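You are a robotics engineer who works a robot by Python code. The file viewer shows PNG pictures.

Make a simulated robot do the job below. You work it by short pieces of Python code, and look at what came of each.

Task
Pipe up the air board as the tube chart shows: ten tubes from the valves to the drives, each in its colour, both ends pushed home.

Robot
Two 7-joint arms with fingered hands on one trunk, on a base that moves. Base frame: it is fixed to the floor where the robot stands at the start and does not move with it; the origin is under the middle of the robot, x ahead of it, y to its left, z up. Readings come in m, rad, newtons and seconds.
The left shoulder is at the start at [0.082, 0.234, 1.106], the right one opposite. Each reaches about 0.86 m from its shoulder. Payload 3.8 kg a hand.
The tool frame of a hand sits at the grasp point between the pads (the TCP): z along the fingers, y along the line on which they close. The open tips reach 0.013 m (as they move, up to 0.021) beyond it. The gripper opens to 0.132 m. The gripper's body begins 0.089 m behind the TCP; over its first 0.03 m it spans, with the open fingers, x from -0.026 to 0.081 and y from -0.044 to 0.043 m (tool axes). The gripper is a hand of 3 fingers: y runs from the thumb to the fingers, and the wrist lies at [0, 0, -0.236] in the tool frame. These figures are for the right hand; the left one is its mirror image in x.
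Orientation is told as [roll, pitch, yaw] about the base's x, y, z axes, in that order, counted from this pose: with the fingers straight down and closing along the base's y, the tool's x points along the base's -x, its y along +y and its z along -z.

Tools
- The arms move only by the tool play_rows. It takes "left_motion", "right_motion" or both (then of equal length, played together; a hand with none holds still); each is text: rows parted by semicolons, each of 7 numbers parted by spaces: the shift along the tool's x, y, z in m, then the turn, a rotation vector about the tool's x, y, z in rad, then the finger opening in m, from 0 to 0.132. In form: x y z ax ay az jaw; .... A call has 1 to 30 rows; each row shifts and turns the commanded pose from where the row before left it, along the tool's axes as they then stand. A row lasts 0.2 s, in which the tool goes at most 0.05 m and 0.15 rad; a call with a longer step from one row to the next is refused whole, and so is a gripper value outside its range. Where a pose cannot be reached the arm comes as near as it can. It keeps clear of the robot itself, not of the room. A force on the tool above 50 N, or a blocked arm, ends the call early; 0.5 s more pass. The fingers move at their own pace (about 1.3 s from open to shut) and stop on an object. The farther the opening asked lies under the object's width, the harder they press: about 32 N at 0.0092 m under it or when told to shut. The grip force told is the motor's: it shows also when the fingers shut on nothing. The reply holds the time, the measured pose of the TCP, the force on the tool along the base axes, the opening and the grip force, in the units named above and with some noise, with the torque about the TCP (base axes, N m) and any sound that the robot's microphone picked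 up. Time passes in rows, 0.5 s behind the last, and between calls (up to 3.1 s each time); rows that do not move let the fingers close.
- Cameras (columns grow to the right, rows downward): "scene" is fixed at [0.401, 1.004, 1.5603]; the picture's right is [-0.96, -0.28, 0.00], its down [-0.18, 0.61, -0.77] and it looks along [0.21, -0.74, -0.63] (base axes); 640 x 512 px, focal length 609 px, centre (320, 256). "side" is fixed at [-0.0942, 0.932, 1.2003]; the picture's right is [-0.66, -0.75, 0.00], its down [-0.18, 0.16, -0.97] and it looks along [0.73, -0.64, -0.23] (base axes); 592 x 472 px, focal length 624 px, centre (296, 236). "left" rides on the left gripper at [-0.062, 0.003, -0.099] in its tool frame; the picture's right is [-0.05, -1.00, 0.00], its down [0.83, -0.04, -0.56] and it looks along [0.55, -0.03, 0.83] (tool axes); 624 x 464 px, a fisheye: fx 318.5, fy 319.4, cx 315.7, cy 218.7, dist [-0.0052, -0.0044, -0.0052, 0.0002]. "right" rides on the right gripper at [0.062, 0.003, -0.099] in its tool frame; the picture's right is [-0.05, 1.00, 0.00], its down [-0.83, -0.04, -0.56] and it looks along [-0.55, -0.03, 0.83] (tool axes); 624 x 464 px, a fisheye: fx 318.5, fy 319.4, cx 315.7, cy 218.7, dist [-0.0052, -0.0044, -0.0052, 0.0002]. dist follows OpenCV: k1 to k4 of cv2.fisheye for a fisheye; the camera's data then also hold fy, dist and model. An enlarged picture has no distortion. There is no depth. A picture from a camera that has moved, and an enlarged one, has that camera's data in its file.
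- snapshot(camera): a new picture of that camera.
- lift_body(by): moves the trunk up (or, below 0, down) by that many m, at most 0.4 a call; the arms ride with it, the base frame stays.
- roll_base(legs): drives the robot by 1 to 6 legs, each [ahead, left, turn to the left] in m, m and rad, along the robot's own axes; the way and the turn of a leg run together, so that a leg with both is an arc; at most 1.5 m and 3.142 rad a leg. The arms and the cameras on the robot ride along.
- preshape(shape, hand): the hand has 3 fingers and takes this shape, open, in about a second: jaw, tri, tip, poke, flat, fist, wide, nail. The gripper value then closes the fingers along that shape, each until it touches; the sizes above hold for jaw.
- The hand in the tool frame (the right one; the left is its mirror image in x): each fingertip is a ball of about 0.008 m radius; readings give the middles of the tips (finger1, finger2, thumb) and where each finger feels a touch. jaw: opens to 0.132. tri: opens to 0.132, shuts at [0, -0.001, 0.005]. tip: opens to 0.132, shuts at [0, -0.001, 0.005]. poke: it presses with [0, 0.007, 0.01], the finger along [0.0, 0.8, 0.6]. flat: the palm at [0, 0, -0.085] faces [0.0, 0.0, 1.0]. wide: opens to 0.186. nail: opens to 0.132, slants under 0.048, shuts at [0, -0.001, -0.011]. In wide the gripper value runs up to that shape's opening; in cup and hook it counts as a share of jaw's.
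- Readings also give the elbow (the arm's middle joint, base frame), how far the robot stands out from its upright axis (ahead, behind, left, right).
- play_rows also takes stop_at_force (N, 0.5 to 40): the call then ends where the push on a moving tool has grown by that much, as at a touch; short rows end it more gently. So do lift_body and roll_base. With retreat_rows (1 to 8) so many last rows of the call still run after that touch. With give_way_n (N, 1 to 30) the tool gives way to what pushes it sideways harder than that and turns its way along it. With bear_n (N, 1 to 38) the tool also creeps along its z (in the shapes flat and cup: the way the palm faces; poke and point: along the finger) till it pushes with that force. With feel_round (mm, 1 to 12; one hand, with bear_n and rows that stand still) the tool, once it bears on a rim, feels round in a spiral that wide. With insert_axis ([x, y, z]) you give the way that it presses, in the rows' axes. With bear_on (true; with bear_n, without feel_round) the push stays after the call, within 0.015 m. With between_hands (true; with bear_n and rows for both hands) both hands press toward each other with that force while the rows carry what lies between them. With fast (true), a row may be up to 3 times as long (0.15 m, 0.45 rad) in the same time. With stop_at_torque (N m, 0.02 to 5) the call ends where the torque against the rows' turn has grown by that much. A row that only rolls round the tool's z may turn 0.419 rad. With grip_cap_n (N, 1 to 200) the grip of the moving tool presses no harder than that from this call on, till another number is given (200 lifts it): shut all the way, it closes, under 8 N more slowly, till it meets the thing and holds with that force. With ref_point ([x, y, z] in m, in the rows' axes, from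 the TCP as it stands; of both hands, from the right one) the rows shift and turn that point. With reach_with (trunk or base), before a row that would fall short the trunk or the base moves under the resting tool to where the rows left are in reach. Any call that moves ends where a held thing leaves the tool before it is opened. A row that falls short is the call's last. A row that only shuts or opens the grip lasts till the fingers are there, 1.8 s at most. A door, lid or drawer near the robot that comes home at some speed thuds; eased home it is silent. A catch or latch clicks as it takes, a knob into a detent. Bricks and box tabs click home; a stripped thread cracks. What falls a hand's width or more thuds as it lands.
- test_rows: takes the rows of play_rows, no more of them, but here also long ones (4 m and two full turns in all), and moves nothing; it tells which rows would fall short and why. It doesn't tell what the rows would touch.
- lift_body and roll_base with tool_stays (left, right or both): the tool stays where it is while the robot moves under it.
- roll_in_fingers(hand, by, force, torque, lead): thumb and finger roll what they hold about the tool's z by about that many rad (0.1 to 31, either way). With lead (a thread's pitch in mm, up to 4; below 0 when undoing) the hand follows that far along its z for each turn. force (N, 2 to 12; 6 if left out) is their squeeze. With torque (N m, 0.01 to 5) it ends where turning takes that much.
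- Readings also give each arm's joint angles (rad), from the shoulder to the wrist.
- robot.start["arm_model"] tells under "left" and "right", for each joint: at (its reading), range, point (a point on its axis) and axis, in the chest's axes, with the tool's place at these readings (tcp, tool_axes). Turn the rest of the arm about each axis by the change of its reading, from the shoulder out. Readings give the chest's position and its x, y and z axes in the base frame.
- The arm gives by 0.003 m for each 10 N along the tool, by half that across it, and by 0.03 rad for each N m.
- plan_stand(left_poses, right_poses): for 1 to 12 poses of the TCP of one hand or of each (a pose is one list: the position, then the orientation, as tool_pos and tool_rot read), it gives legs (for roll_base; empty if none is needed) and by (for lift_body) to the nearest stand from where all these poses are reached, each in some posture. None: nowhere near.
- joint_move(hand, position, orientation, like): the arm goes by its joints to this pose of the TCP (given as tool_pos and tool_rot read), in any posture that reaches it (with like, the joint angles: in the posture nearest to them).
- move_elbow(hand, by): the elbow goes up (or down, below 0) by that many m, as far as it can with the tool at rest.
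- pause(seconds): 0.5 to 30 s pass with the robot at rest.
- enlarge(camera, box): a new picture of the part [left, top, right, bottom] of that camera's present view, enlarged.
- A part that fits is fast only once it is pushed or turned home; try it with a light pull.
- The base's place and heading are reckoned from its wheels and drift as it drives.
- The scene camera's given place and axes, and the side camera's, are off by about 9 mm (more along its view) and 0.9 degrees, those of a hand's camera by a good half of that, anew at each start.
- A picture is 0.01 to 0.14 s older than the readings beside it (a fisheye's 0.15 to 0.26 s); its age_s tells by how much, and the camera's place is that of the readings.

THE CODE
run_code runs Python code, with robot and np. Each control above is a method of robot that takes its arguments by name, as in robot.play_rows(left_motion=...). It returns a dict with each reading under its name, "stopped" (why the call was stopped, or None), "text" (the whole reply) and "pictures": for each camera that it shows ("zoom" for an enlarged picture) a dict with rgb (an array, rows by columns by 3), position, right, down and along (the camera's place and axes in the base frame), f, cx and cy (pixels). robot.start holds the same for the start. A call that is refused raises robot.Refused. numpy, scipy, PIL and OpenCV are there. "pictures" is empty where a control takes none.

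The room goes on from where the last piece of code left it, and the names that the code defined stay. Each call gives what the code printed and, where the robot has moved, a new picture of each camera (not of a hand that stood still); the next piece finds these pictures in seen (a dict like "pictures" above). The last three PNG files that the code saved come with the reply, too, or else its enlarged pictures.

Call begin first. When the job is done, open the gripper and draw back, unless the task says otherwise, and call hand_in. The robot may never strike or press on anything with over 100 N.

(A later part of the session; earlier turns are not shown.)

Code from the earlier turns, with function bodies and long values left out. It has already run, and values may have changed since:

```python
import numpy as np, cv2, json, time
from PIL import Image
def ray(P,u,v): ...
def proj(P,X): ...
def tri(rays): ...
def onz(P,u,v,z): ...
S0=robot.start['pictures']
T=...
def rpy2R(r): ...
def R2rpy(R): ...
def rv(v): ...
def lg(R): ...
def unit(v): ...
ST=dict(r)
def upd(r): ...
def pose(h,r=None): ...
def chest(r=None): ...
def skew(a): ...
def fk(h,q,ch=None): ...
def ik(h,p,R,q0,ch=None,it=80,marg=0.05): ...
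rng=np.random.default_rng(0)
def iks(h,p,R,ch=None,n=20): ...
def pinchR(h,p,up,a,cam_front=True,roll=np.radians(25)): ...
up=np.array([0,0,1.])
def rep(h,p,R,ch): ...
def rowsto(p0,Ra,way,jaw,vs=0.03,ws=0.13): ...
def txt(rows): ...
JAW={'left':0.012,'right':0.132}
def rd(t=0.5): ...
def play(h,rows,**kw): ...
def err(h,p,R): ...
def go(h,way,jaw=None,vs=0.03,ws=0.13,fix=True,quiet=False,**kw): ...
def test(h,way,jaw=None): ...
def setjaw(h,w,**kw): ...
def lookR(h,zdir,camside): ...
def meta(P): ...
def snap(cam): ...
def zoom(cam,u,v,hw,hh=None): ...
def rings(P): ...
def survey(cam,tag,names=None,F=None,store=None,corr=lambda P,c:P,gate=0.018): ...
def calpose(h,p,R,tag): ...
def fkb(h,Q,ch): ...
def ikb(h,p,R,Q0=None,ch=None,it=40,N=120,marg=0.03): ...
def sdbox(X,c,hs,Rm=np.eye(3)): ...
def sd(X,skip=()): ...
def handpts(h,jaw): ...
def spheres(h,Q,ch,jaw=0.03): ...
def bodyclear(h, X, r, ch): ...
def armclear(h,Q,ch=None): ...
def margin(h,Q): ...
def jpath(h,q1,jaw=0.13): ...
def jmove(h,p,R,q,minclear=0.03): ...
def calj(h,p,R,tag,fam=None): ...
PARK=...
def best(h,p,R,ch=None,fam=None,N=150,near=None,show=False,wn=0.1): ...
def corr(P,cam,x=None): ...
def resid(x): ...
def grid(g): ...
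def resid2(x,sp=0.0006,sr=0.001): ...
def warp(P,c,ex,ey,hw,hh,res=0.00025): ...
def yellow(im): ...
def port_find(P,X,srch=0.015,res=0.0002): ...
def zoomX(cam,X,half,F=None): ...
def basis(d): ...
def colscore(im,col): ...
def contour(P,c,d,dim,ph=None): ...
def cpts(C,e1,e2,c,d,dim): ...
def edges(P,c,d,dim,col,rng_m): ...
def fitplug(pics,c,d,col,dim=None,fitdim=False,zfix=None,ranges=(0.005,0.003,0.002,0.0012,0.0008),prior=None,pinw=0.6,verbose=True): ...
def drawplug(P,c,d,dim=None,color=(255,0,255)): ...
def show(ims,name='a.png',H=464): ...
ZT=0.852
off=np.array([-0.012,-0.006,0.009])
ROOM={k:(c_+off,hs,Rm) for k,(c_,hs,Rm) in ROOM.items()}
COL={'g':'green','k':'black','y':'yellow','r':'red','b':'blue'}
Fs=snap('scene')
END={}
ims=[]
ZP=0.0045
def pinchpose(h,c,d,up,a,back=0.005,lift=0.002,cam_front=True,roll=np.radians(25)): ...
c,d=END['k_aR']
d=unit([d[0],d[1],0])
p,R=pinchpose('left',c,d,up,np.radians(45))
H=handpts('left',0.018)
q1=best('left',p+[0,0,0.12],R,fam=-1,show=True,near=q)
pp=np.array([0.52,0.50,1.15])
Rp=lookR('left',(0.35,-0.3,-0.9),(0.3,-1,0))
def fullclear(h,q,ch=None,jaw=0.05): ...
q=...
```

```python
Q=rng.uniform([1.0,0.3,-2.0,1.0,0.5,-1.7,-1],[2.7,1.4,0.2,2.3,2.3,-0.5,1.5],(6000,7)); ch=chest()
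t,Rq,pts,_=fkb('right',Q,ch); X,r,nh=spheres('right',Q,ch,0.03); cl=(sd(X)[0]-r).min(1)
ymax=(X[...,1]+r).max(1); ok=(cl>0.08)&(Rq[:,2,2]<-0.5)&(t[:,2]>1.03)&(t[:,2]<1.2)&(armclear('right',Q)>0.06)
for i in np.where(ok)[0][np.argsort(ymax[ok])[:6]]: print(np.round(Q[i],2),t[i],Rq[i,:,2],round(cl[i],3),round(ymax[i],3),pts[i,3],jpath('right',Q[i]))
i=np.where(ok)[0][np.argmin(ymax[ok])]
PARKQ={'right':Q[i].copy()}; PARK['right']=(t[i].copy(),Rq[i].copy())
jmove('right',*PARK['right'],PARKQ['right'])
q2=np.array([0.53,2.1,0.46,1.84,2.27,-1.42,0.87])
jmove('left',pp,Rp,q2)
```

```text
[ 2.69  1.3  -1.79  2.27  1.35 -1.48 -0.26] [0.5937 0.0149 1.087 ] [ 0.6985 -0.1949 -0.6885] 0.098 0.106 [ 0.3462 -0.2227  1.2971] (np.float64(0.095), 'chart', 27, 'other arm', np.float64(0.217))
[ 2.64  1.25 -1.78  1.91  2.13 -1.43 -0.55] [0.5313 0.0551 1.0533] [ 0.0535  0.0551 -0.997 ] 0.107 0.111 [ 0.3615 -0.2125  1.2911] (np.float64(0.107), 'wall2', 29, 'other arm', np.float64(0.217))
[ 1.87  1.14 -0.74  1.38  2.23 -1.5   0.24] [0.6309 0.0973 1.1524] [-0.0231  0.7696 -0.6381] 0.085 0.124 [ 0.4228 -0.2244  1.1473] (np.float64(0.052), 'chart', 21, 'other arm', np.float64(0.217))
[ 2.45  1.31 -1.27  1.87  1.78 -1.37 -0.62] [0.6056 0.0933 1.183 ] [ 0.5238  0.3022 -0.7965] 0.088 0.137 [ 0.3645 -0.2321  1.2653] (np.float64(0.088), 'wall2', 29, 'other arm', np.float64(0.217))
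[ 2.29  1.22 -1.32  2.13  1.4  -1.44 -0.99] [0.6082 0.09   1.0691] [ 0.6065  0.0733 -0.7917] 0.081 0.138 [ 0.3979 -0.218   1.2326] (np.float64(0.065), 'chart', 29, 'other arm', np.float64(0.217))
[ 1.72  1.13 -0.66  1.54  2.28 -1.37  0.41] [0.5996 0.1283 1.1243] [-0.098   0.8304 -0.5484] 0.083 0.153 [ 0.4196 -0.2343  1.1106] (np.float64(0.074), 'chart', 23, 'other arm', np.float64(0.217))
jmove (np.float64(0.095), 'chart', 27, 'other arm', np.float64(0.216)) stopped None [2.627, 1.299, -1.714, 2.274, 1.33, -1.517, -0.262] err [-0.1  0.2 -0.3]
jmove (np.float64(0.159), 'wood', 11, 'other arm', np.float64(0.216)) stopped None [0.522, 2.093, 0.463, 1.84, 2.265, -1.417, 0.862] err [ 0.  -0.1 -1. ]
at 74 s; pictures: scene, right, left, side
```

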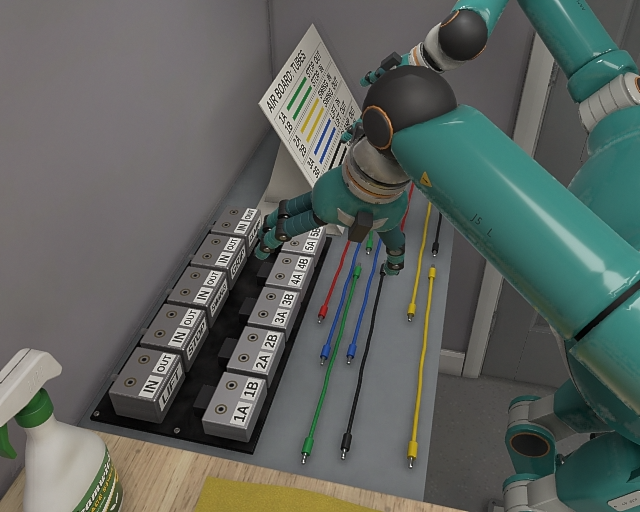

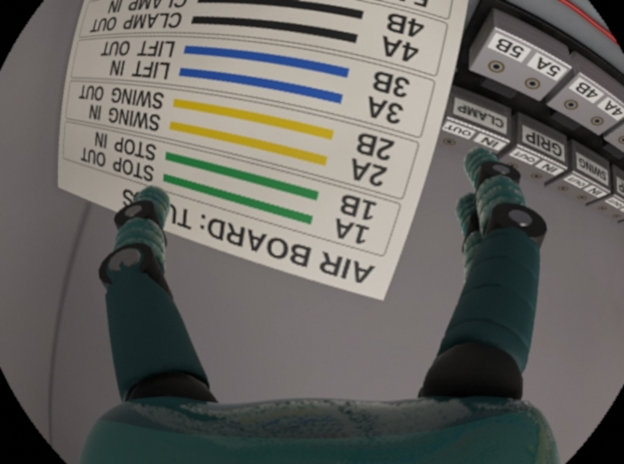

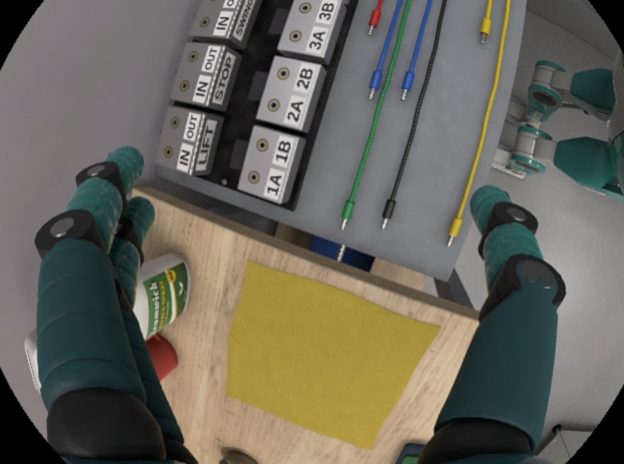

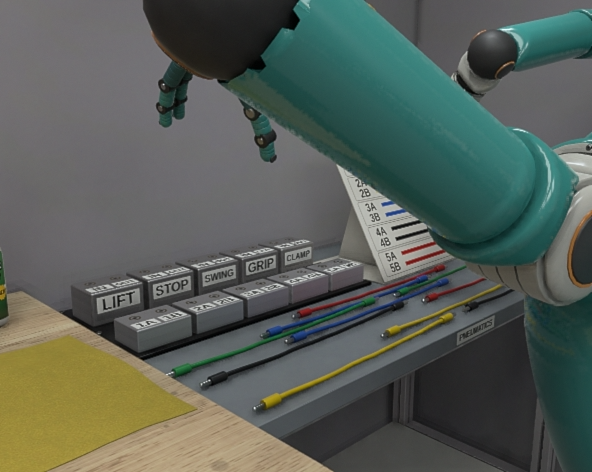

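```python
CMD={'left':(pp.copy(),Rp.copy()),'right':PARK['right']}
def jmove(h,p,R,q,minclear=0.03,minother=0.02):
    c=jpath(h,q,JAW[h]); 
    if c[0]<minclear or c[-1]<minother: print('NOT moved, path',c); return None
    r=upd(robot.joint_move(hand=h,position=[float(x) for x in p],orientation=[float(x) for x in R2rpy(R)],like=[float(x) for x in q]))
    CMD[h]=(np.array(p,float),R) if not r['stopped'] else pose(h)
    print('jmove',float(c[0]),c[1],float(c[-1]),'stopped',r['stopped'],r[h+'_joint angles'],'err',np.round(err(h,p,R)[0]*1e3,1)); return r
def status(h):
    e,w=err(h,*CMD[h]); print(h,'at',pose(h)[0],'cmd-meas',np.round(e*1e3,1),'%.1fdeg'%np.degrees(np.linalg.norm(w)),'F',ST[h+'_wrist_force'],'w',ST[h+'_grip_width'],'g',ST[h+'_grasp_force'],'q',np.round(ST[h+'_joint angles'],2))
def go(h,way,jaw=None,vs=0.03,ws=0.13,quiet=False,still=0,**kw):
    if jaw is not None: JAW[h]=jaw
    if isinstance(way,tuple): way=[way]
    r=play(h,rowsto(*CMD[h],way,JAW[h],vs,ws)+[[0,0,0,0,0,0,JAW[h]]]*still,**kw)
    CMD[h]=pose(h) if r['stopped'] else (np.array(way[-1][0],float),way[-1][1])
    e,w=err(h,*CMD[h])
    if not quiet or np.linalg.norm(e)>0.003 or np.linalg.norm(w)>0.02: status(h)
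    return r
def rel(h,dp,**kw): return go(h,(CMD[h][0]+np.array(dp,float),CMD[h][1]),**kw)
def test(h,way,jaw=None):
    if isinstance(way,tuple): way=[way]
    rows=rowsto(*CMD[h],way,JAW[h] if jaw is None else jaw,vs=1.0,ws=1.0)
    return robot.test_rows(**{h+'_motion':txt(rows)})['text'].split('\nleft fingertips')[0].split('\nright fingertips')[0]
setjaw('right',0.02); setjaw('left',0.019)
q1=best('left',p+[0,0,0.10],R,fam=-1,show=True,near=np.array([1.7,1.2,-1.2,2.1,1.5,-0.9,0.9]),wn=0.2)
jmove('left',p+[0,0,0.10],R,q1)
print(test('left',(p,R))); print(ST['left_fingertips'])
```

```text
left [ 1.72  1.1  -1.03  2.15  1.72 -0.9   1.03] marg 0.37 clear 0.124 elbow [0.42 0.63 1.1 ]
jmove 0.093 valves 0.118 stopped None [1.674, 1.082, -0.988, 2.142, 1.696, -0.939, 1.028] err [-0.2 -0.5  0.6]
every row is in reach
[[-0.013, 0.0172, 0.0048], [0.0117, 0.0168, 0.0052], [-0.0009, -0.0197, 0.0037]]
at 82 s; pictures: scene, right, left, side
```

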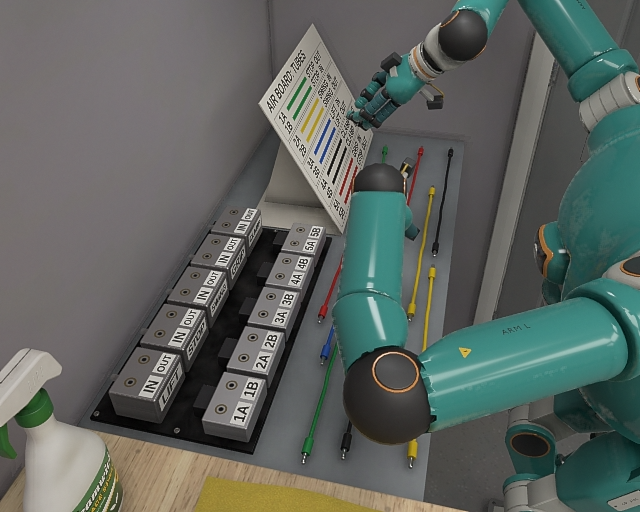

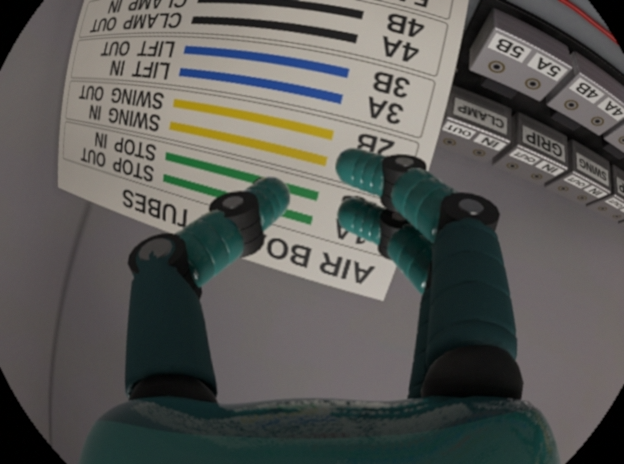

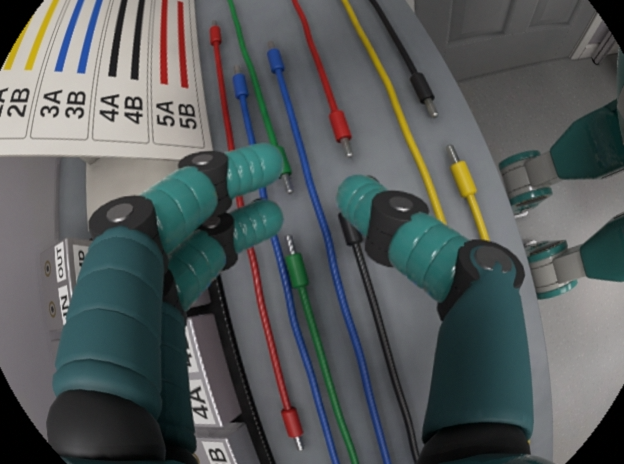

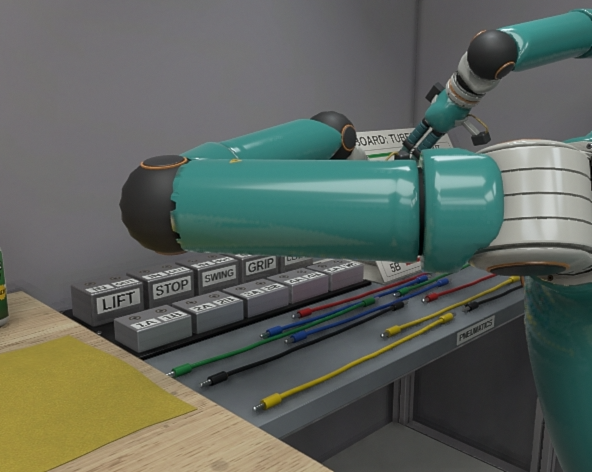

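```python
MOUNT={'left':(np.array([-0.0624,0.0033,-0.099]),rv([-0.4524,0.4768,-1.571])),'right':(np.array([0.0624,0.0033,-0.099]),rv([-0.4524,-0.4768,1.571]))}
def handpic(h,P,p=None,R=None):
    """picture P of hand h, with calibrated camera, for tool pose p,R (default: tool frame)"""
    p=np.zeros(3) if p is None else p; R=np.eye(3) if R is None else R
    Q=dict(P); Q['position']=p+R@MOUNT[h][0]; Q['right'],Q['down'],Q['along']=(R@MOUNT[h][1]).T
    return corr(Q,h)
FISH={h:meta(S0[h]) for h in ('left','right')}
def handzoom(h,Xt,half=0.035):
    F=handpic(h,FISH[h]); u,v=proj(F,Xt); d=np.linalg.norm(Xt-F['position'])
    return zoom(h,u,v,max(half/d*F['f'],30))
def drawtips(im,P,h):
    for t in ST[h+'_fingertips']:
        t=np.array(t); v=unit(t-P['position']); a,b=basis(v); ph=np.linspace(0,2*np.pi,30)[:,None]
        for u,w in proj(P,t+0.008*(np.cos(ph)*a+np.sin(ph)*b)): cv2.circle(im,(int(u),int(w)),1,(255,255,0),-1)
    return im
go('left',(p+[0,0,0.018],R),still=2)
pc,Rc=CMD['left']; ct=Rc.T@(c-pc)
P=handzoom('left',ct,0.04); Pw=handpic('left',P,pc,Rc); Pt=handpic('left',P)
c2,d2,_,_=fitplug([Pw],c,d,'black',zfix=ZT+0.006); print((c2-c)*1e3)
show([drawtips(drawplug(Pw,c2,d2),Pt,'left')],H=624)
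```

```text
left at [0.5031 0.1693 0.8856] cmd-meas [ 1.   1.9 -0.4] 0.2deg F [-0.9, 0.1, 0.8] w 0.0184 g 0.0 q [ 1.54  1.04 -1.1   2.14  1.52 -0.83  1.  ]
plug black [0.5054 0.1692 0.858 ] [ 0.0599 -0.9982 -0.0039] inl 46 / 57 
[-0.9741  2.1276  0.0183]
at 83 s; pictures: scene, left, side, a.png
```

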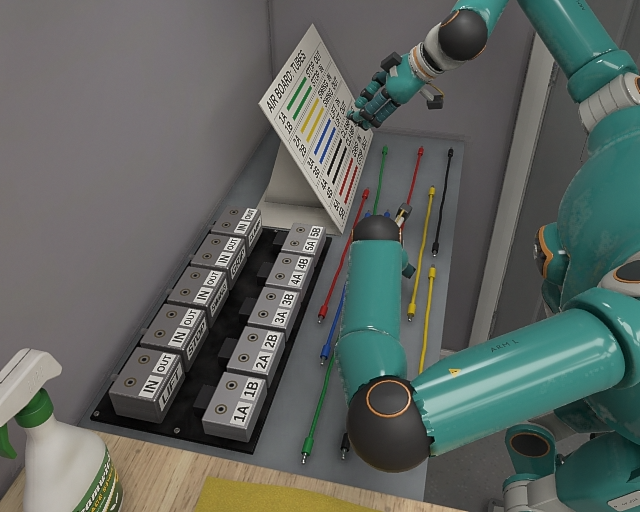

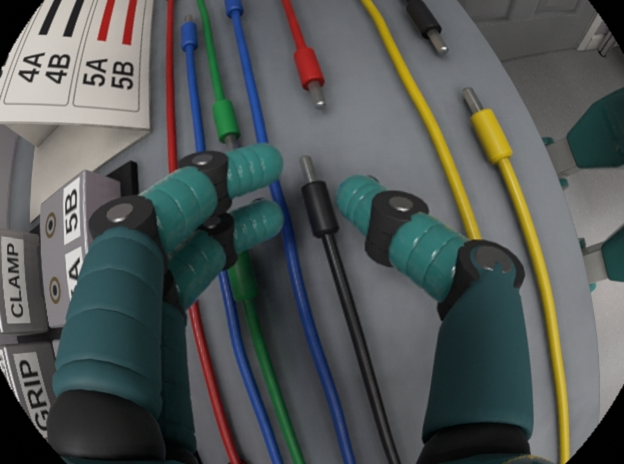

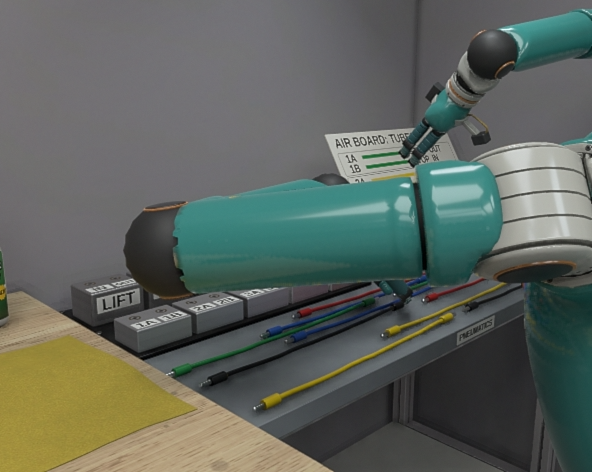

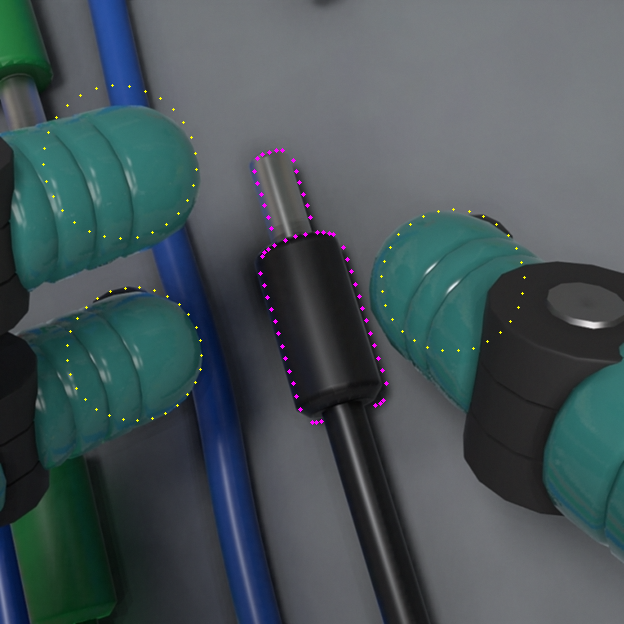

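```python
rel('left',[0,0,0.12])
def occl(X,r,cam,targets):
    o=S0[cam]['position']; dv=targets-o; L=np.linalg.norm(dv,axis=1); dv=dv/L[:,None]
    rel_=X-o; s=rel_@dv.T; dist2=(rel_**2).sum(-1)[...,None]-s**2
    return ((dist2<(r**2)[None,:,None])&(s<L)).any(1).mean(1)
TG=np.array([[x,y,0.88] for x in np.linspace(0.42,0.8,6) for y in np.linspace(-0.1,0.55,8)])
Q=rng.uniform([0.3,0.5,-2.0,0.8,0.5,-1.7,-1.5],[2.7,2.2,0.4,2.3,2.5,-0.3,1.5],(8000,7)); ch=chest()
t,Rq,pts,_=fkb('left',Q,ch); X,r,nh=spheres('left',Q,ch,0.03); cl=(sd(X)[0]-r).min(1)
ok=(cl>0.1)&(t[:,2]>1.03)&(armclear('left',Q)>0.06)&((X[...,1]-r)[:,:nh].min(1)>0.5)&(X[...,0].min(1)>0.05)&(X[...,2].max(1)<1.5)&(X[...,1].max(1)<0.85)
idx=np.where(ok)[0]; oc=occl(X[idx],r,'scene',TG); od=occl(X[idx],r,'side',TG)
for j in np.argsort(oc+0.5*od)[:8]:
    i=idx[j]; print(np.round(Q[i],2),t[i],Rq[i,:,2],round(cl[i],3),oc[j],od[j],pts[i,3],jpath('left',Q[i]))
CAND=[(Q[idx[j]],t[idx[j]],Rq[idx[j]]) for j in np.argsort(oc+0.5*od)[:8]]
c,d=END['k_aL']; d=unit([d[0],d[1],0])
p,R=pinchpose('right',c,d,up,np.radians(45))
q=best('right',p,R,fam=-1,show=True)
```

```text
left at [0.5029 0.1708 1.0063] cmd-meas [ 1.2  0.4 -1.1] 0.2deg F [-0.2, 0.8, 0.7] w 0.0184 g 0.1 q [ 1.74  1.09 -0.94  2.12  1.78 -0.99  1.04]
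[ 2.68  1.79 -1.44  1.79  1.09 -1.13  0.96] [0.6558 0.6242 1.3967] [ 0.9766  0.1818 -0.1149] 0.182 0.0 0.0 [0.2357 0.7213 1.2393] (np.float64(0.112), 'chart', 1, 'other arm', np.float64(0.082))
[ 2.47  1.77 -0.99  1.29  1.56 -1.41 -0.23] [0.6119 0.7102 1.4108] [ 0.9322 -0.0342 -0.3603] 0.188 0.0 0.0 [0.2401 0.7205 1.238 ] (np.float64(0.112), 'chart', 1, 'other arm', np.float64(0.082))
[ 2.68  1.8  -1.46  1.69  0.81 -1.24  1.  ] [0.6366 0.7354 1.4265] [ 0.864   0.5029 -0.0232] 0.192 0.0 0.0 [0.2324 0.7232 1.2368] (np.float64(0.099), 'wall', 17, 'other arm', np.float64(0.082))
[ 2.67  1.83 -1.42  1.74  1.54 -0.78 -1.45] [0.6441 0.5502 1.4283] [ 0.9653 -0.2608 -0.0107] 0.19 0.0 0.0 [0.2248 0.727  1.2319] (np.float64(0.113), 'chart', 1, 'other arm', np.float64(0.077))
[ 2.55  1.92 -1.44  2.14  0.76 -1.05  0.29] [0.6323 0.5926 1.3575] [0.9813 0.1793 0.0707] 0.172 0.0 0.0 [0.2062 0.7376 1.2119] (np.float64(0.113), 'chart', 1, 'other arm', np.float64(0.082))
[ 2.22  1.62 -0.74  1.5   1.44 -1.63  0.54] [0.6318 0.6143 1.348 ] [ 0.8344 -0.0057 -0.5512] 0.168 0.020833333333333332 0.0 [0.289  0.7044 1.2325] (np.float64(0.113), 'chart', 1, 'other arm', np.float64(0.082))
[ 1.64  2.19 -0.53  1.92  1.18 -0.43 -0.78] [0.5831 0.603  1.4609] [ 0.9558 -0.1052  0.2745] 0.182 0.0 0.041666666666666664 [0.1263 0.7284 1.2347] (np.float64(0.114), 'chart', 1, 'other arm', np.float64(0.082))
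[ 1.91  2.17 -0.7   1.8   1.74 -0.61  0.49] [0.5684 0.6359 1.4483] [ 0.9803 -0.154   0.1233] 0.179 0.0 0.0625 [0.1257 0.7362 1.2171] (np.float64(0.114), 'chart', 0, 'other arm', np.float64(0.082))
right [ 2.05  0.19 -1.53  1.35  1.68 -0.56  1.06] marg 0.59 clear 0.118 elbow [0.47 0.07 1.1 ]
at 84 s; pictures: scene, left, side
```

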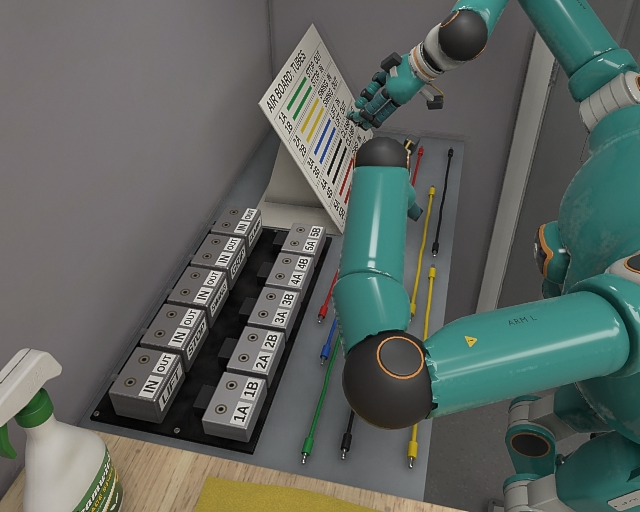

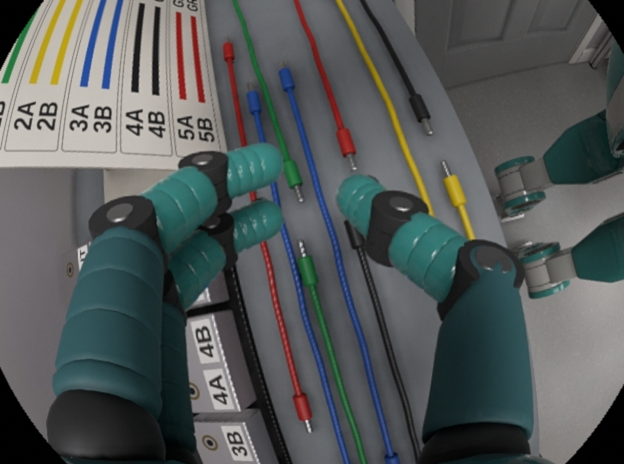

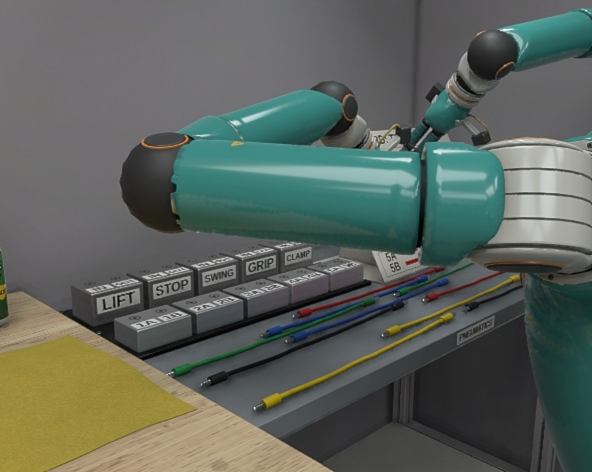

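```python
q=np.array([2.35,1.68,-0.95,1.55,1.6,-1.6,-1.2]); t,R_,pts,_=fk('left',q); print(t,R_,jpath('left',q))
PARKQ['left']=q; PARK['left']=(t,R_)
def park(h):
    t,R_,_,_=fk(h,PARKQ[h]); return jmove(h,t,R_,PARKQ[h])
park('left')
q1=best('right',p+[0,0,0.10],R,fam=-1,show=True)
jmove('right',p+[0,0,0.10],R,q1)
setjaw('right',0.019)
print(test('right',(p,R)))
go('right',(p+[0,0,0.018],R),still=2)
def refine(h,c,d,col,zfix=ZT+0.006,**kw):
    pc,Rc=CMD[h]; P=handzoom(h,Rc.T@(c-pc),0.04); Pw=handpic(h,P,pc,Rc); Pt=handpic(h,P)
    c2,d2,_,inl=fitplug([Pw],c,d,col,zfix=zfix,**kw); print('shift',(c2-c)*1e3)
    return c2,d2,drawtips(drawplug(Pw,c2,d2),Pt,h),inl
c2,d2,im,_=refine('right',c,d,'black'); show([im],H=624)
```

```text
[0.6179 0.598  1.3234] [[ 0.6163 -0.0888  0.7825]
 [-0.0605 -0.996  -0.0654]
 [ 0.7852 -0.007  -0.6192]] (np.float64(0.113), 'chart', 1, 'other arm', np.float64(0.082))
jmove 0.136 wood 0.099 stopped None [2.407, 1.682, -1.002, 1.539, 1.607, -1.599, -1.206] err [-0.4 -0.9 -0.3]
right [ 2.12  0.24 -1.3   1.38  1.68 -0.79  1.09] marg 0.64 clear 0.113 elbow [0.47 0.06 1.13]
jmove 0.079 chart 0.187 stopped None [2.098, 0.227, -1.278, 1.368, 1.66, -0.817, 1.086] err [0.4 0.1 0.8]
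every row is in reach
right at [0.483  0.5281 0.8845] cmd-meas [1.  1.5 0.7] 0.2deg F [0.3, 0.0, 0.0] w 0.0198 g 0.0 q [ 1.97  0.19 -1.38  1.36  1.55 -0.7   1.08]
plug black [0.4866 0.5334 0.858 ] [-0.0477  0.9989 -0.0009] inl 42 / 50 
shift [ 0.8532 -0.5109 -0.0105]
at 92 s; pictures: scene, right, left, side, a.png
```

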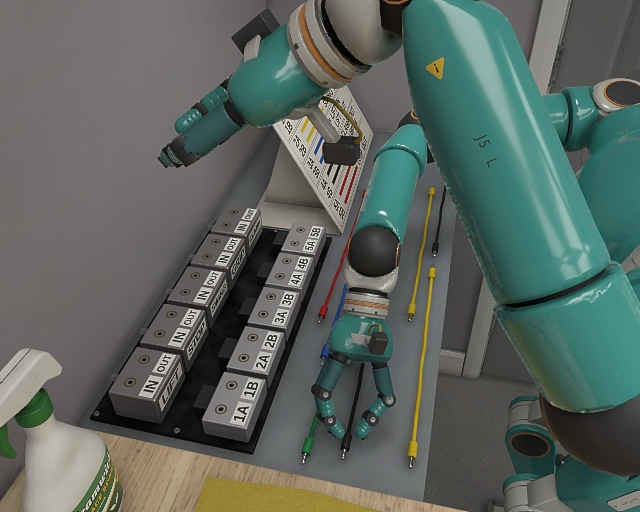

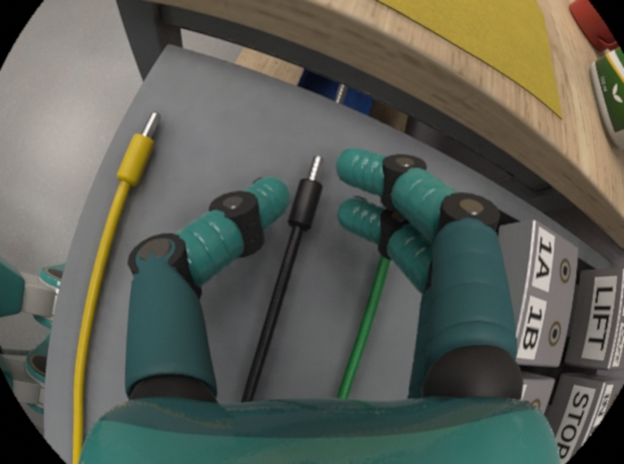

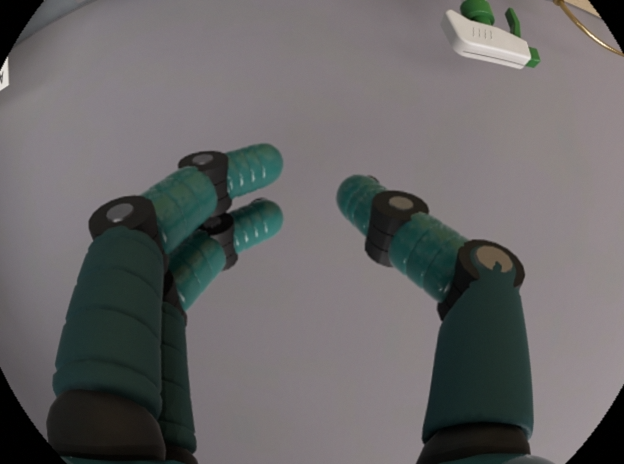

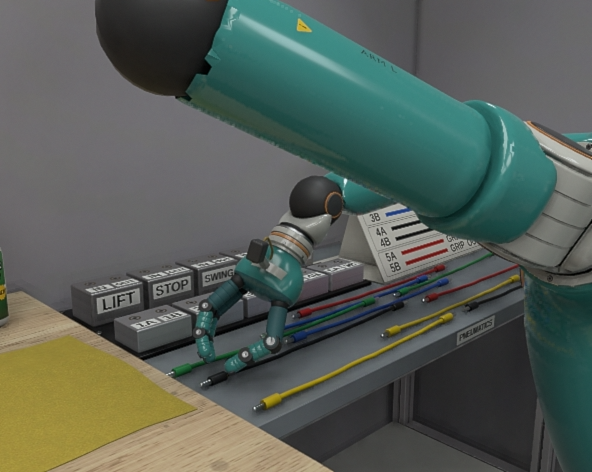

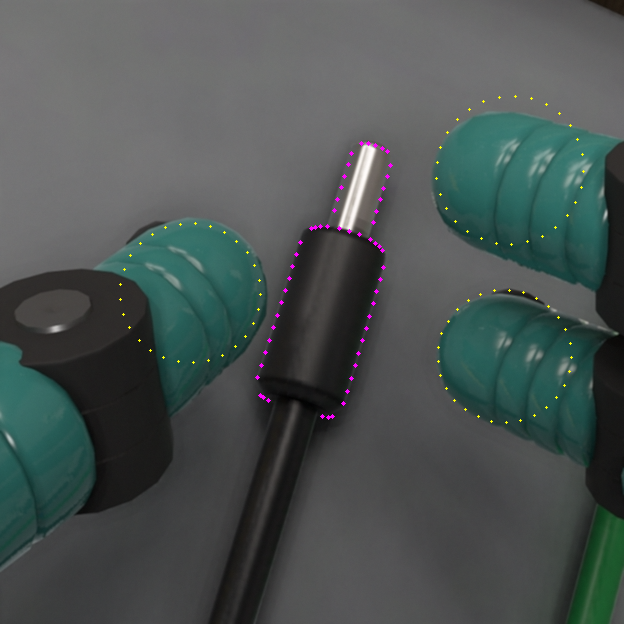

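```python
c2=c2+0.0007*d2; d2=unit([d2[0],d2[1],0])
p,R=pinchpose('right',c2,d2,up,np.radians(45))
go('right',(p+[0,0,0.008],R),quiet=True)
r=go('right',(p+[0,0,-0.004],R),vs=0.002,stop_at_force=2.5)
print(r['text'])
pm,Rm=pose('right'); print([pm+Rm@np.array(t) for t in ST['right_fingertips']])
def views(X,half=0.04,cams=('scene','side')): return [zoomX(cm,X,half,FIX[cm]) for cm in cams]
FIX={cm:meta(S0[cm]) for cm in ('scene','side')}
show([P['rgb'] for P in views(c2)]+[handzoom('right',np.array([0,0,0.01]))['rgb']])
```

```text
STOPPED right stopped in row 6 (right hand): the force on the tool changed by as much as was asked; the commanded pose now lies on the row's line, as far along as the tool got
right at [0.4842 0.5293 0.8698] cmd-meas [0. 0. 0.] 0.0deg F [-0.4, 0.4, 1.5] w 0.0189 g 0.1 q [ 1.95  0.18 -1.39  1.35  1.52 -0.69  1.09]
t: 94.0
left_tool_pos: [0.6181, 0.5987, 1.3235]
left_tool_rot: [-0.007, 0.906, 3.049]
left_wrist_force: [-0.4, -0.9, 0.0]
left_ft_torque: [0.02, 0.04, -0.02]
left_grip_width: 0.0184
left_grasp_force: 0.1
left_shape: jaw
left_fingertips: [[-0.013, 0.0172, 0.0048], [0.0117, 0.0168, 0.0052], [-0.0009, -0.0197, 0.0037]]
left_joint angles: [2.419, 1.691, -1.031, 1.548, 1.616, -1.583, -1.203]
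left_elbow: [0.2678, 0.7101, 1.2409]
right_tool_pos: [0.4842, 0.5293, 0.8698]
right_tool_rot: [0.399, 0.693, -0.938]
right_wrist_force: [-0.4, 0.4, 1.5]
right_ft_torque: [0.02, 0.06, 0.02]
right_grip_width: 0.0189
right_grasp_force: 0.1
right_shape: jaw
right_fingertips: [[0.0119, 0.0186, 0.0055], [-0.012, 0.0184, 0.0049], [-0.0006, -0.018, 0.0037]]
right_touch: [-, -, [-0.0049, -0.0195, 0.0142]]
right_joint angles: [1.951, 0.18, -1.389, 1.354, 1.525, -0.688, 1.089]
right_elbow: [0.4687, 0.068, 1.0711]
right joints allow a turn about the tool's z of: [1.92, -4.014]
trunk travel left (down, up): [-0.394, 0.087]
robot x, y, heading: [0.0801, 0.1967, 0.001]
stands out: [0.561, 0.28, 0.574, 0.312]
chest position: [0.1164, 0.1983, 1.095]
chest axes: [[0.9094, 0.0024, -0.416], [-0.0025, 1.0, 0.0001], [0.416, 0.001, 0.9094]]
stopped in row 6 (right hand): the force on the tool changed by as much as was asked; the commanded pose now lies on the row's line, as far along as the tool got
[array([0.4951, 0.547 , 0.8791]), array([0.5059, 0.5317, 0.8642]), array([0.4683, 0.5253, 0.8614])]
at 94 s; pictures: scene, right, side, a.png
```

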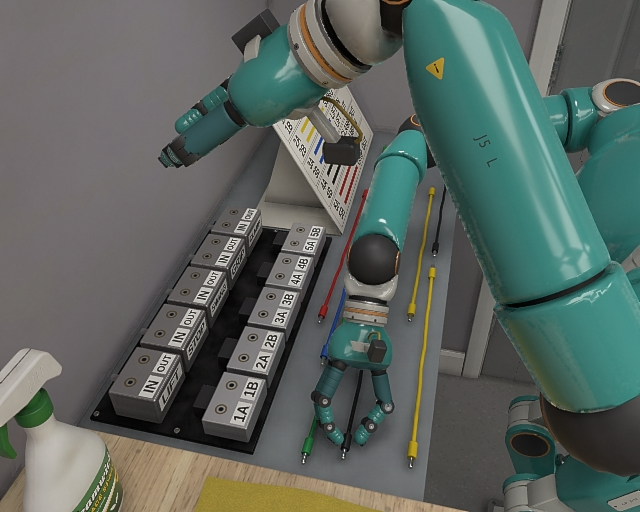

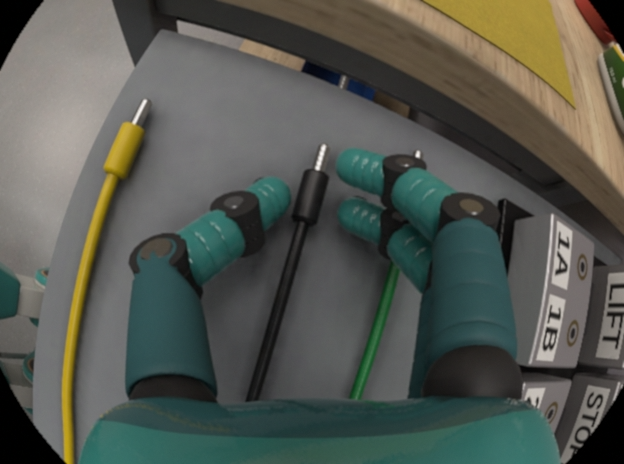

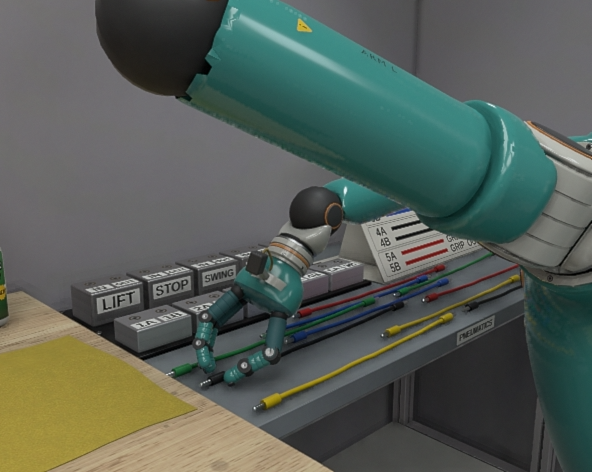

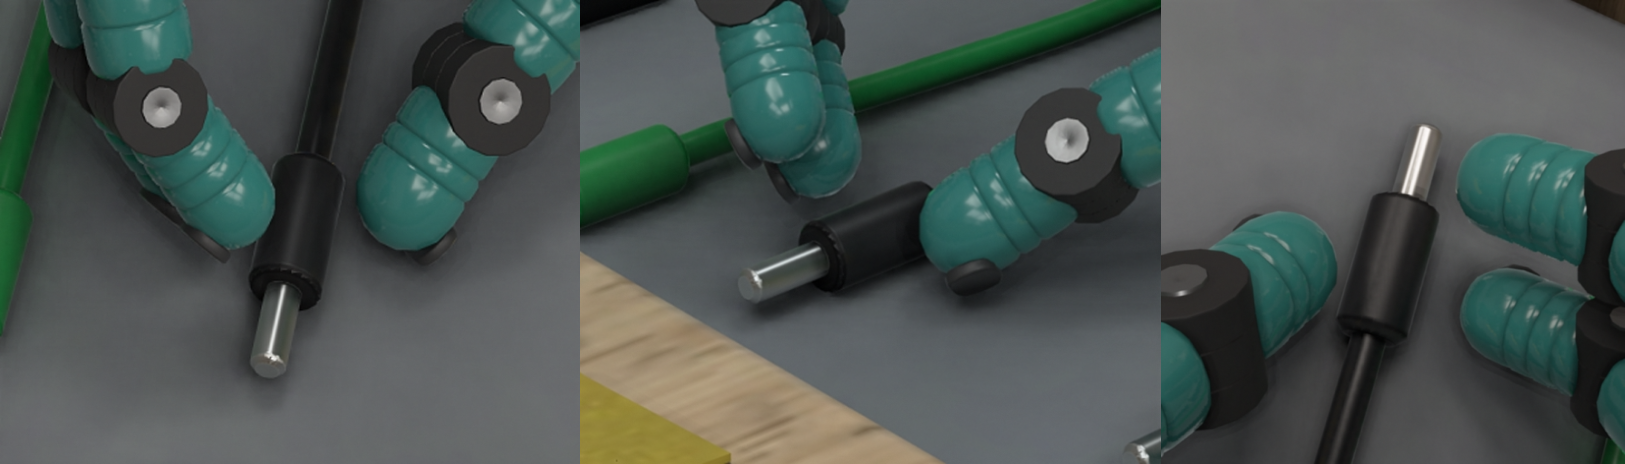

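```python
def tipsW(h):
    pm,Rm=pose(h); return np.array([pm+Rm@np.array(t) for t in ST[h+'_fingertips']])
def touch(h,r): return r.get(h+'_touch')
r=setjaw('right',0.012); print(ST['right_fingertips'],touch('right',r))
r=rel('right',[0,0,-0.004],vs=0.001,stop_at_force=3); print(tipsW('right'),touch('right',r))
r=setjaw('right',0.0,grip_cap_n=20); r=rd(); status('right'); print(ST['right_fingertips'],touch('right',r)); print(tipsW('right'))
show([P['rgb'] for P in views(c2)]+[handzoom('right',np.array([0,0,0.01]))['rgb']])
```

```text
[[0.0115, 0.0137, 0.0048], [-0.0119, 0.0141, 0.0053], [-0.0005, -0.016, 0.0046]] [None, None, [-0.0049, -0.0173, 0.0142]]
STOPPED right stopped in row 4 (right hand): the force on the tool changed by as much as was asked; the commanded pose now lies on the row's line, as far along as the tool got
right at [0.4843 0.5292 0.869 ] cmd-meas [0. 0. 0.] 0.0deg F [-0.4, -0.1, 0.9] w 0.0113 g 0.1 q [ 1.95  0.18 -1.39  1.36  1.52 -0.69  1.09]
[[0.4911 0.5445 0.877 ]
 [0.5021 0.5304 0.8619]
 [0.4702 0.5269 0.862 ]] [None, None, [-0.0051, -0.0178, 0.0145]]
right at [0.4831 0.5286 0.8687] cmd-meas [1.2 0.6 0.3] 0.2deg F [-0.2, 0.1, 1.7] w 0.0006 g 19.8 q [ 1.95  0.18 -1.39  1.36  1.52 -0.69  1.09]
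[[0.0119, 0.0011, 0.0015], [-0.012, 0.0095, 0.0049], [0.0002, -0.0041, 0.0017]] [None, [-0.0093, 0.0053, 0.0069], [-0.0023, -0.0026, 0.008]]
[[0.4786 0.5374 0.8756]
 [0.4969 0.5279 0.8604]
 [0.4793 0.5285 0.8664]]
at 98 s; pictures: scene, right, side, a.png
```

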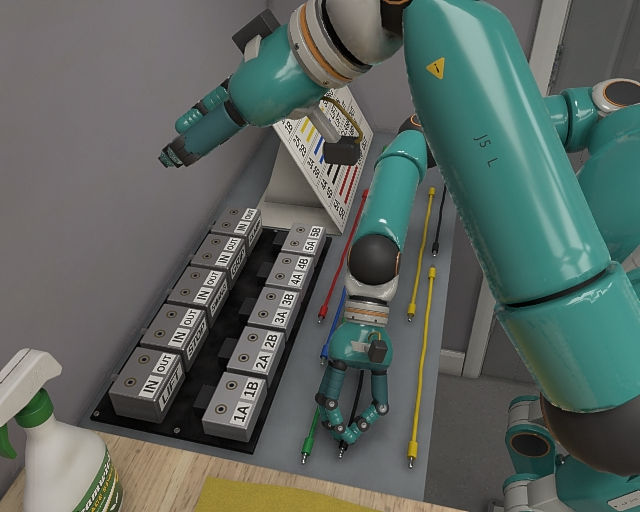

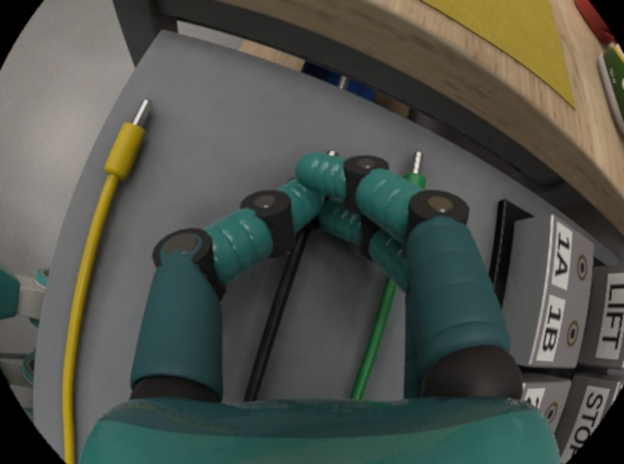

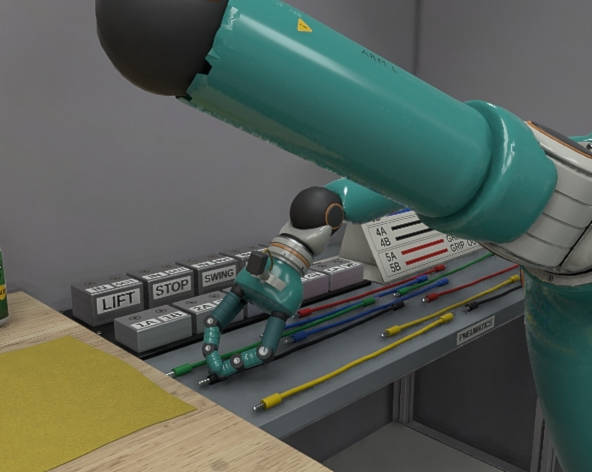

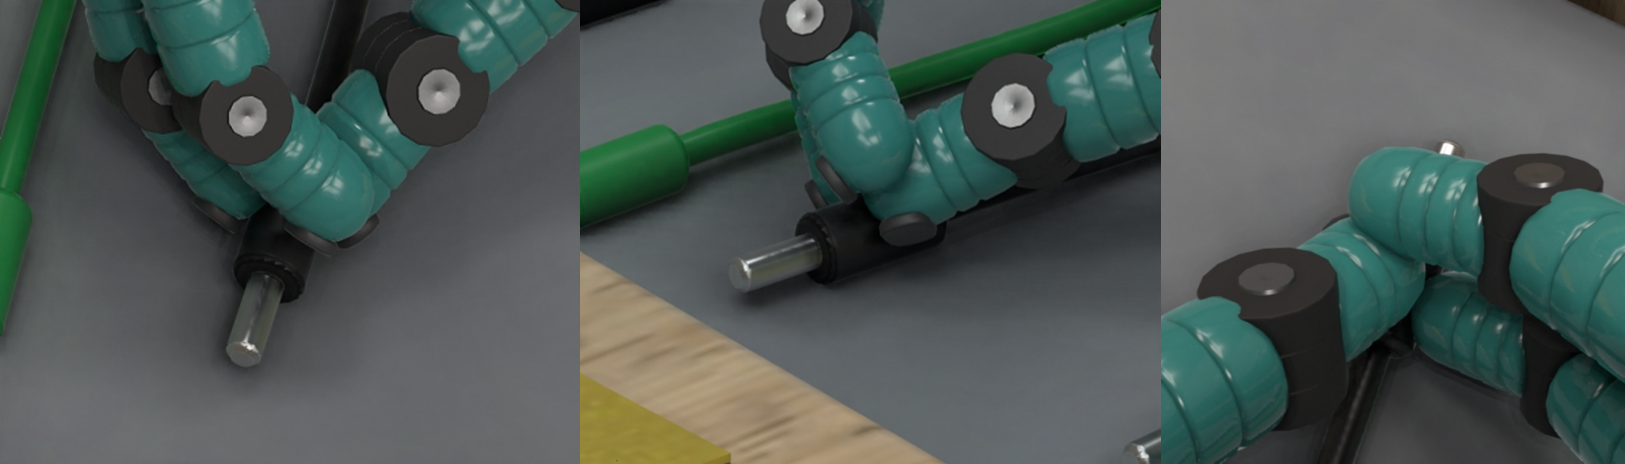

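```python
Vs=views(c2); c3,d3,_,_=fitplug(Vs,c2,d2,'black')
for t in tipsW('right'):
    v=t-c3; print('axial',v@d3*1e3,'radial',np.linalg.norm(v-d3*(v@d3))*1e3, v*1e3)
ims=[]
for P in Vs:
    im=drawplug(P,c3,d3)
    for t in tipsW('right'):
        a,b=basis(t-P['position']); ph=np.linspace(0,2*np.pi,30)[:,None]
        for u,w in proj(P,t+0.008*(np.cos(ph)*a+np.sin(ph)*b)): cv2.circle(im,(int(u),int(w)),1,(255,255,0),-1)
    ims.append(im)
r=setjaw('right',0.019); rd(); print(ST['right_fingertips'])
Vs=views(c2); c4,d4,_,_=fitplug(Vs,c3,d3,'black')
show(ims+[drawplug(Vs[1],c4,d4)])
```

```text
plug black [0.4906 0.5319 0.8529] [-0.1265  0.9572  0.2602] inl 46 / 64 
axial 12.701284424887069 radial 22.934103393924698 [-12.0577   5.5293  22.6127]
axial -2.6474932517313605 radial 10.173974677706251 [ 6.2198 -3.9778  7.484 ]
axial 1.699517823172318 radial 17.821883438641922 [-11.3363  -3.3753  13.4389]
[[0.0111, 0.0171, 0.0059], [-0.0116, 0.0181, 0.0045], [0.0003, -0.0175, 0.0038]]
plug black [0.4888 0.5325 0.8574] [-0.0122  0.9998 -0.014 ] inl 77 / 81
at 100 s; pictures: scene, right, side, a.png
```

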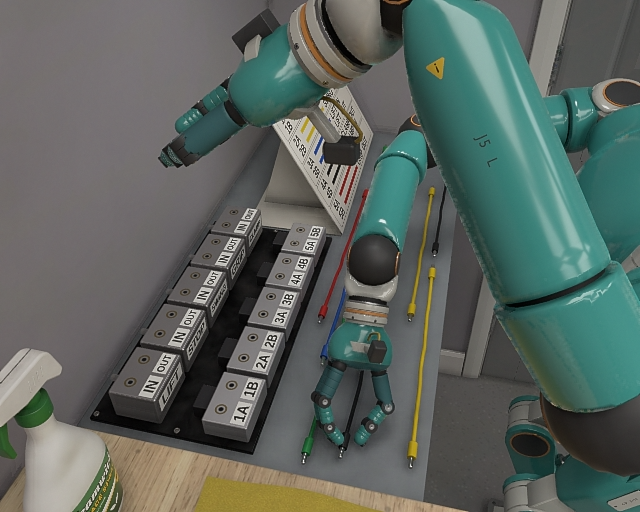

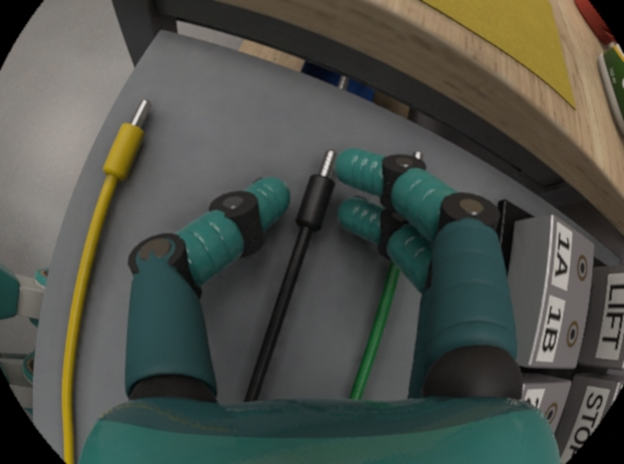

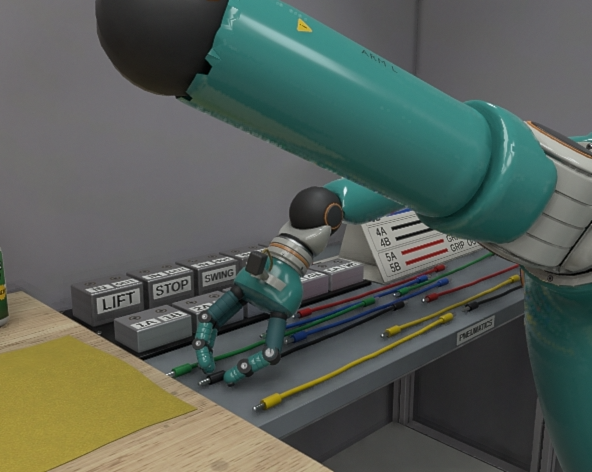

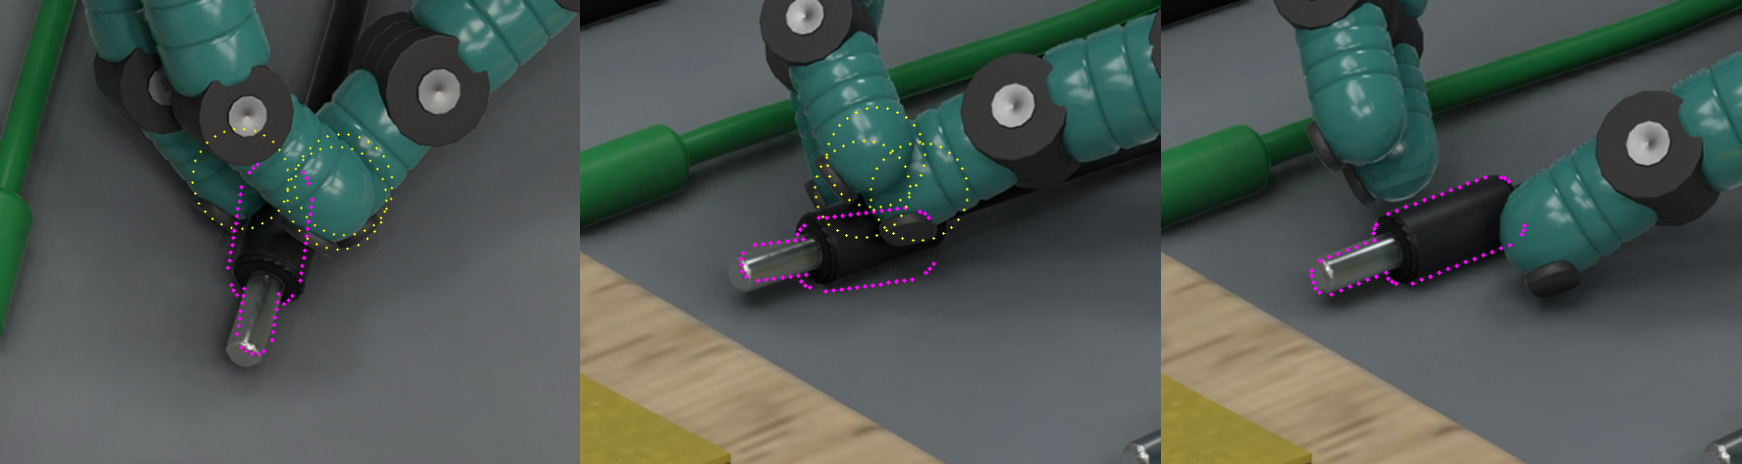

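```python
rel('right',[0,0,0.008],quiet=True)
c2=c4.copy(); c2[2]=0.858; d2=unit([d4[0],d4[1],0])
p,R=pinchpose('right',c2+[0.001,0.001,0],d2,up,np.radians(45),back=0.003,roll=np.radians(28))
go('right',(p+[0,0,0.006],R),jaw=0.013,quiet=True,still=3)
r=go('right',(p+[0,0,-0.003],R),vs=0.002,stop_at_force=3); print(tipsW('right'),touch('right',r))
rel('right',[0,0,-0.0007],quiet=True)
r=setjaw('right',0.0,grip_cap_n=6); r=rd(); status('right'); print(ST['right_fingertips'],touch('right',r)); print(tipsW('right'))
ims=[P['rgb'] for P in views(c2)]+[handzoom('right',np.array([0,0,0.01]))['rgb']]; show(ims,'a.png')
r=rel('right',[0,0,0.03],vs=0.005,still=2); print(ST['right_fingertips'],touch('right',r))
show([P['rgb'] for P in views(c2+[0,0,0.03])]+[handzoom('right',np.array([0,0,0.01]))['rgb']],'b.png')
```

```text
STOPPED right stopped in row 5 (right hand): the force on the tool changed by as much as was asked; the commanded pose now lies on the row's line, as far along as the tool got
right at [0.4888 0.5308 0.8693] cmd-meas [0. 0. 0.] 0.0deg F [0.5, -0.1, 2.7] w 0.0122 g 0.0 q [ 1.95  0.18 -1.4   1.35  1.49 -0.68  1.1 ]
[[0.495  0.547  0.8773]
 [0.5067 0.5318 0.8625]
 [0.4756 0.5286 0.8619]] [None, None, [-0.0057, -0.0165, 0.0148]]
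right at [0.4872 0.5322 0.8679] cmd-meas [ 1.6 -1.4  0.7] 0.2deg F [0.0, -0.5, 1.4] w 0.0 g 5.9 q [ 1.95  0.18 -1.4   1.35  1.49 -0.68  1.1 ]
[[0.0112, 0.0041, 0.0039], [-0.0125, 0.0116, 0.0058], [0.0007, -0.007, 0.0042]] [None, [-0.0117, 0.0045, 0.0071], [-0.0038, -0.0035, 0.0059]]
[[0.4855 0.5433 0.8736]
 [0.5033 0.5326 0.8598]
 [0.4807 0.5332 0.8631]]
right at [0.4874 0.5315 0.8979] cmd-meas [ 1.4 -0.7  0.7] 0.2deg F [0.0, -0.5, 1.0] w 0.0 g 5.8 q [ 1.99  0.19 -1.35  1.37  1.51 -0.72  1.11]
[[0.013, 0.0037, 0.0042], [-0.0117, 0.0054, 0.0047], [-0.0002, -0.0044, 0.0031]] None
at 107 s; pictures: scene, right, side, a.png, b.png
```

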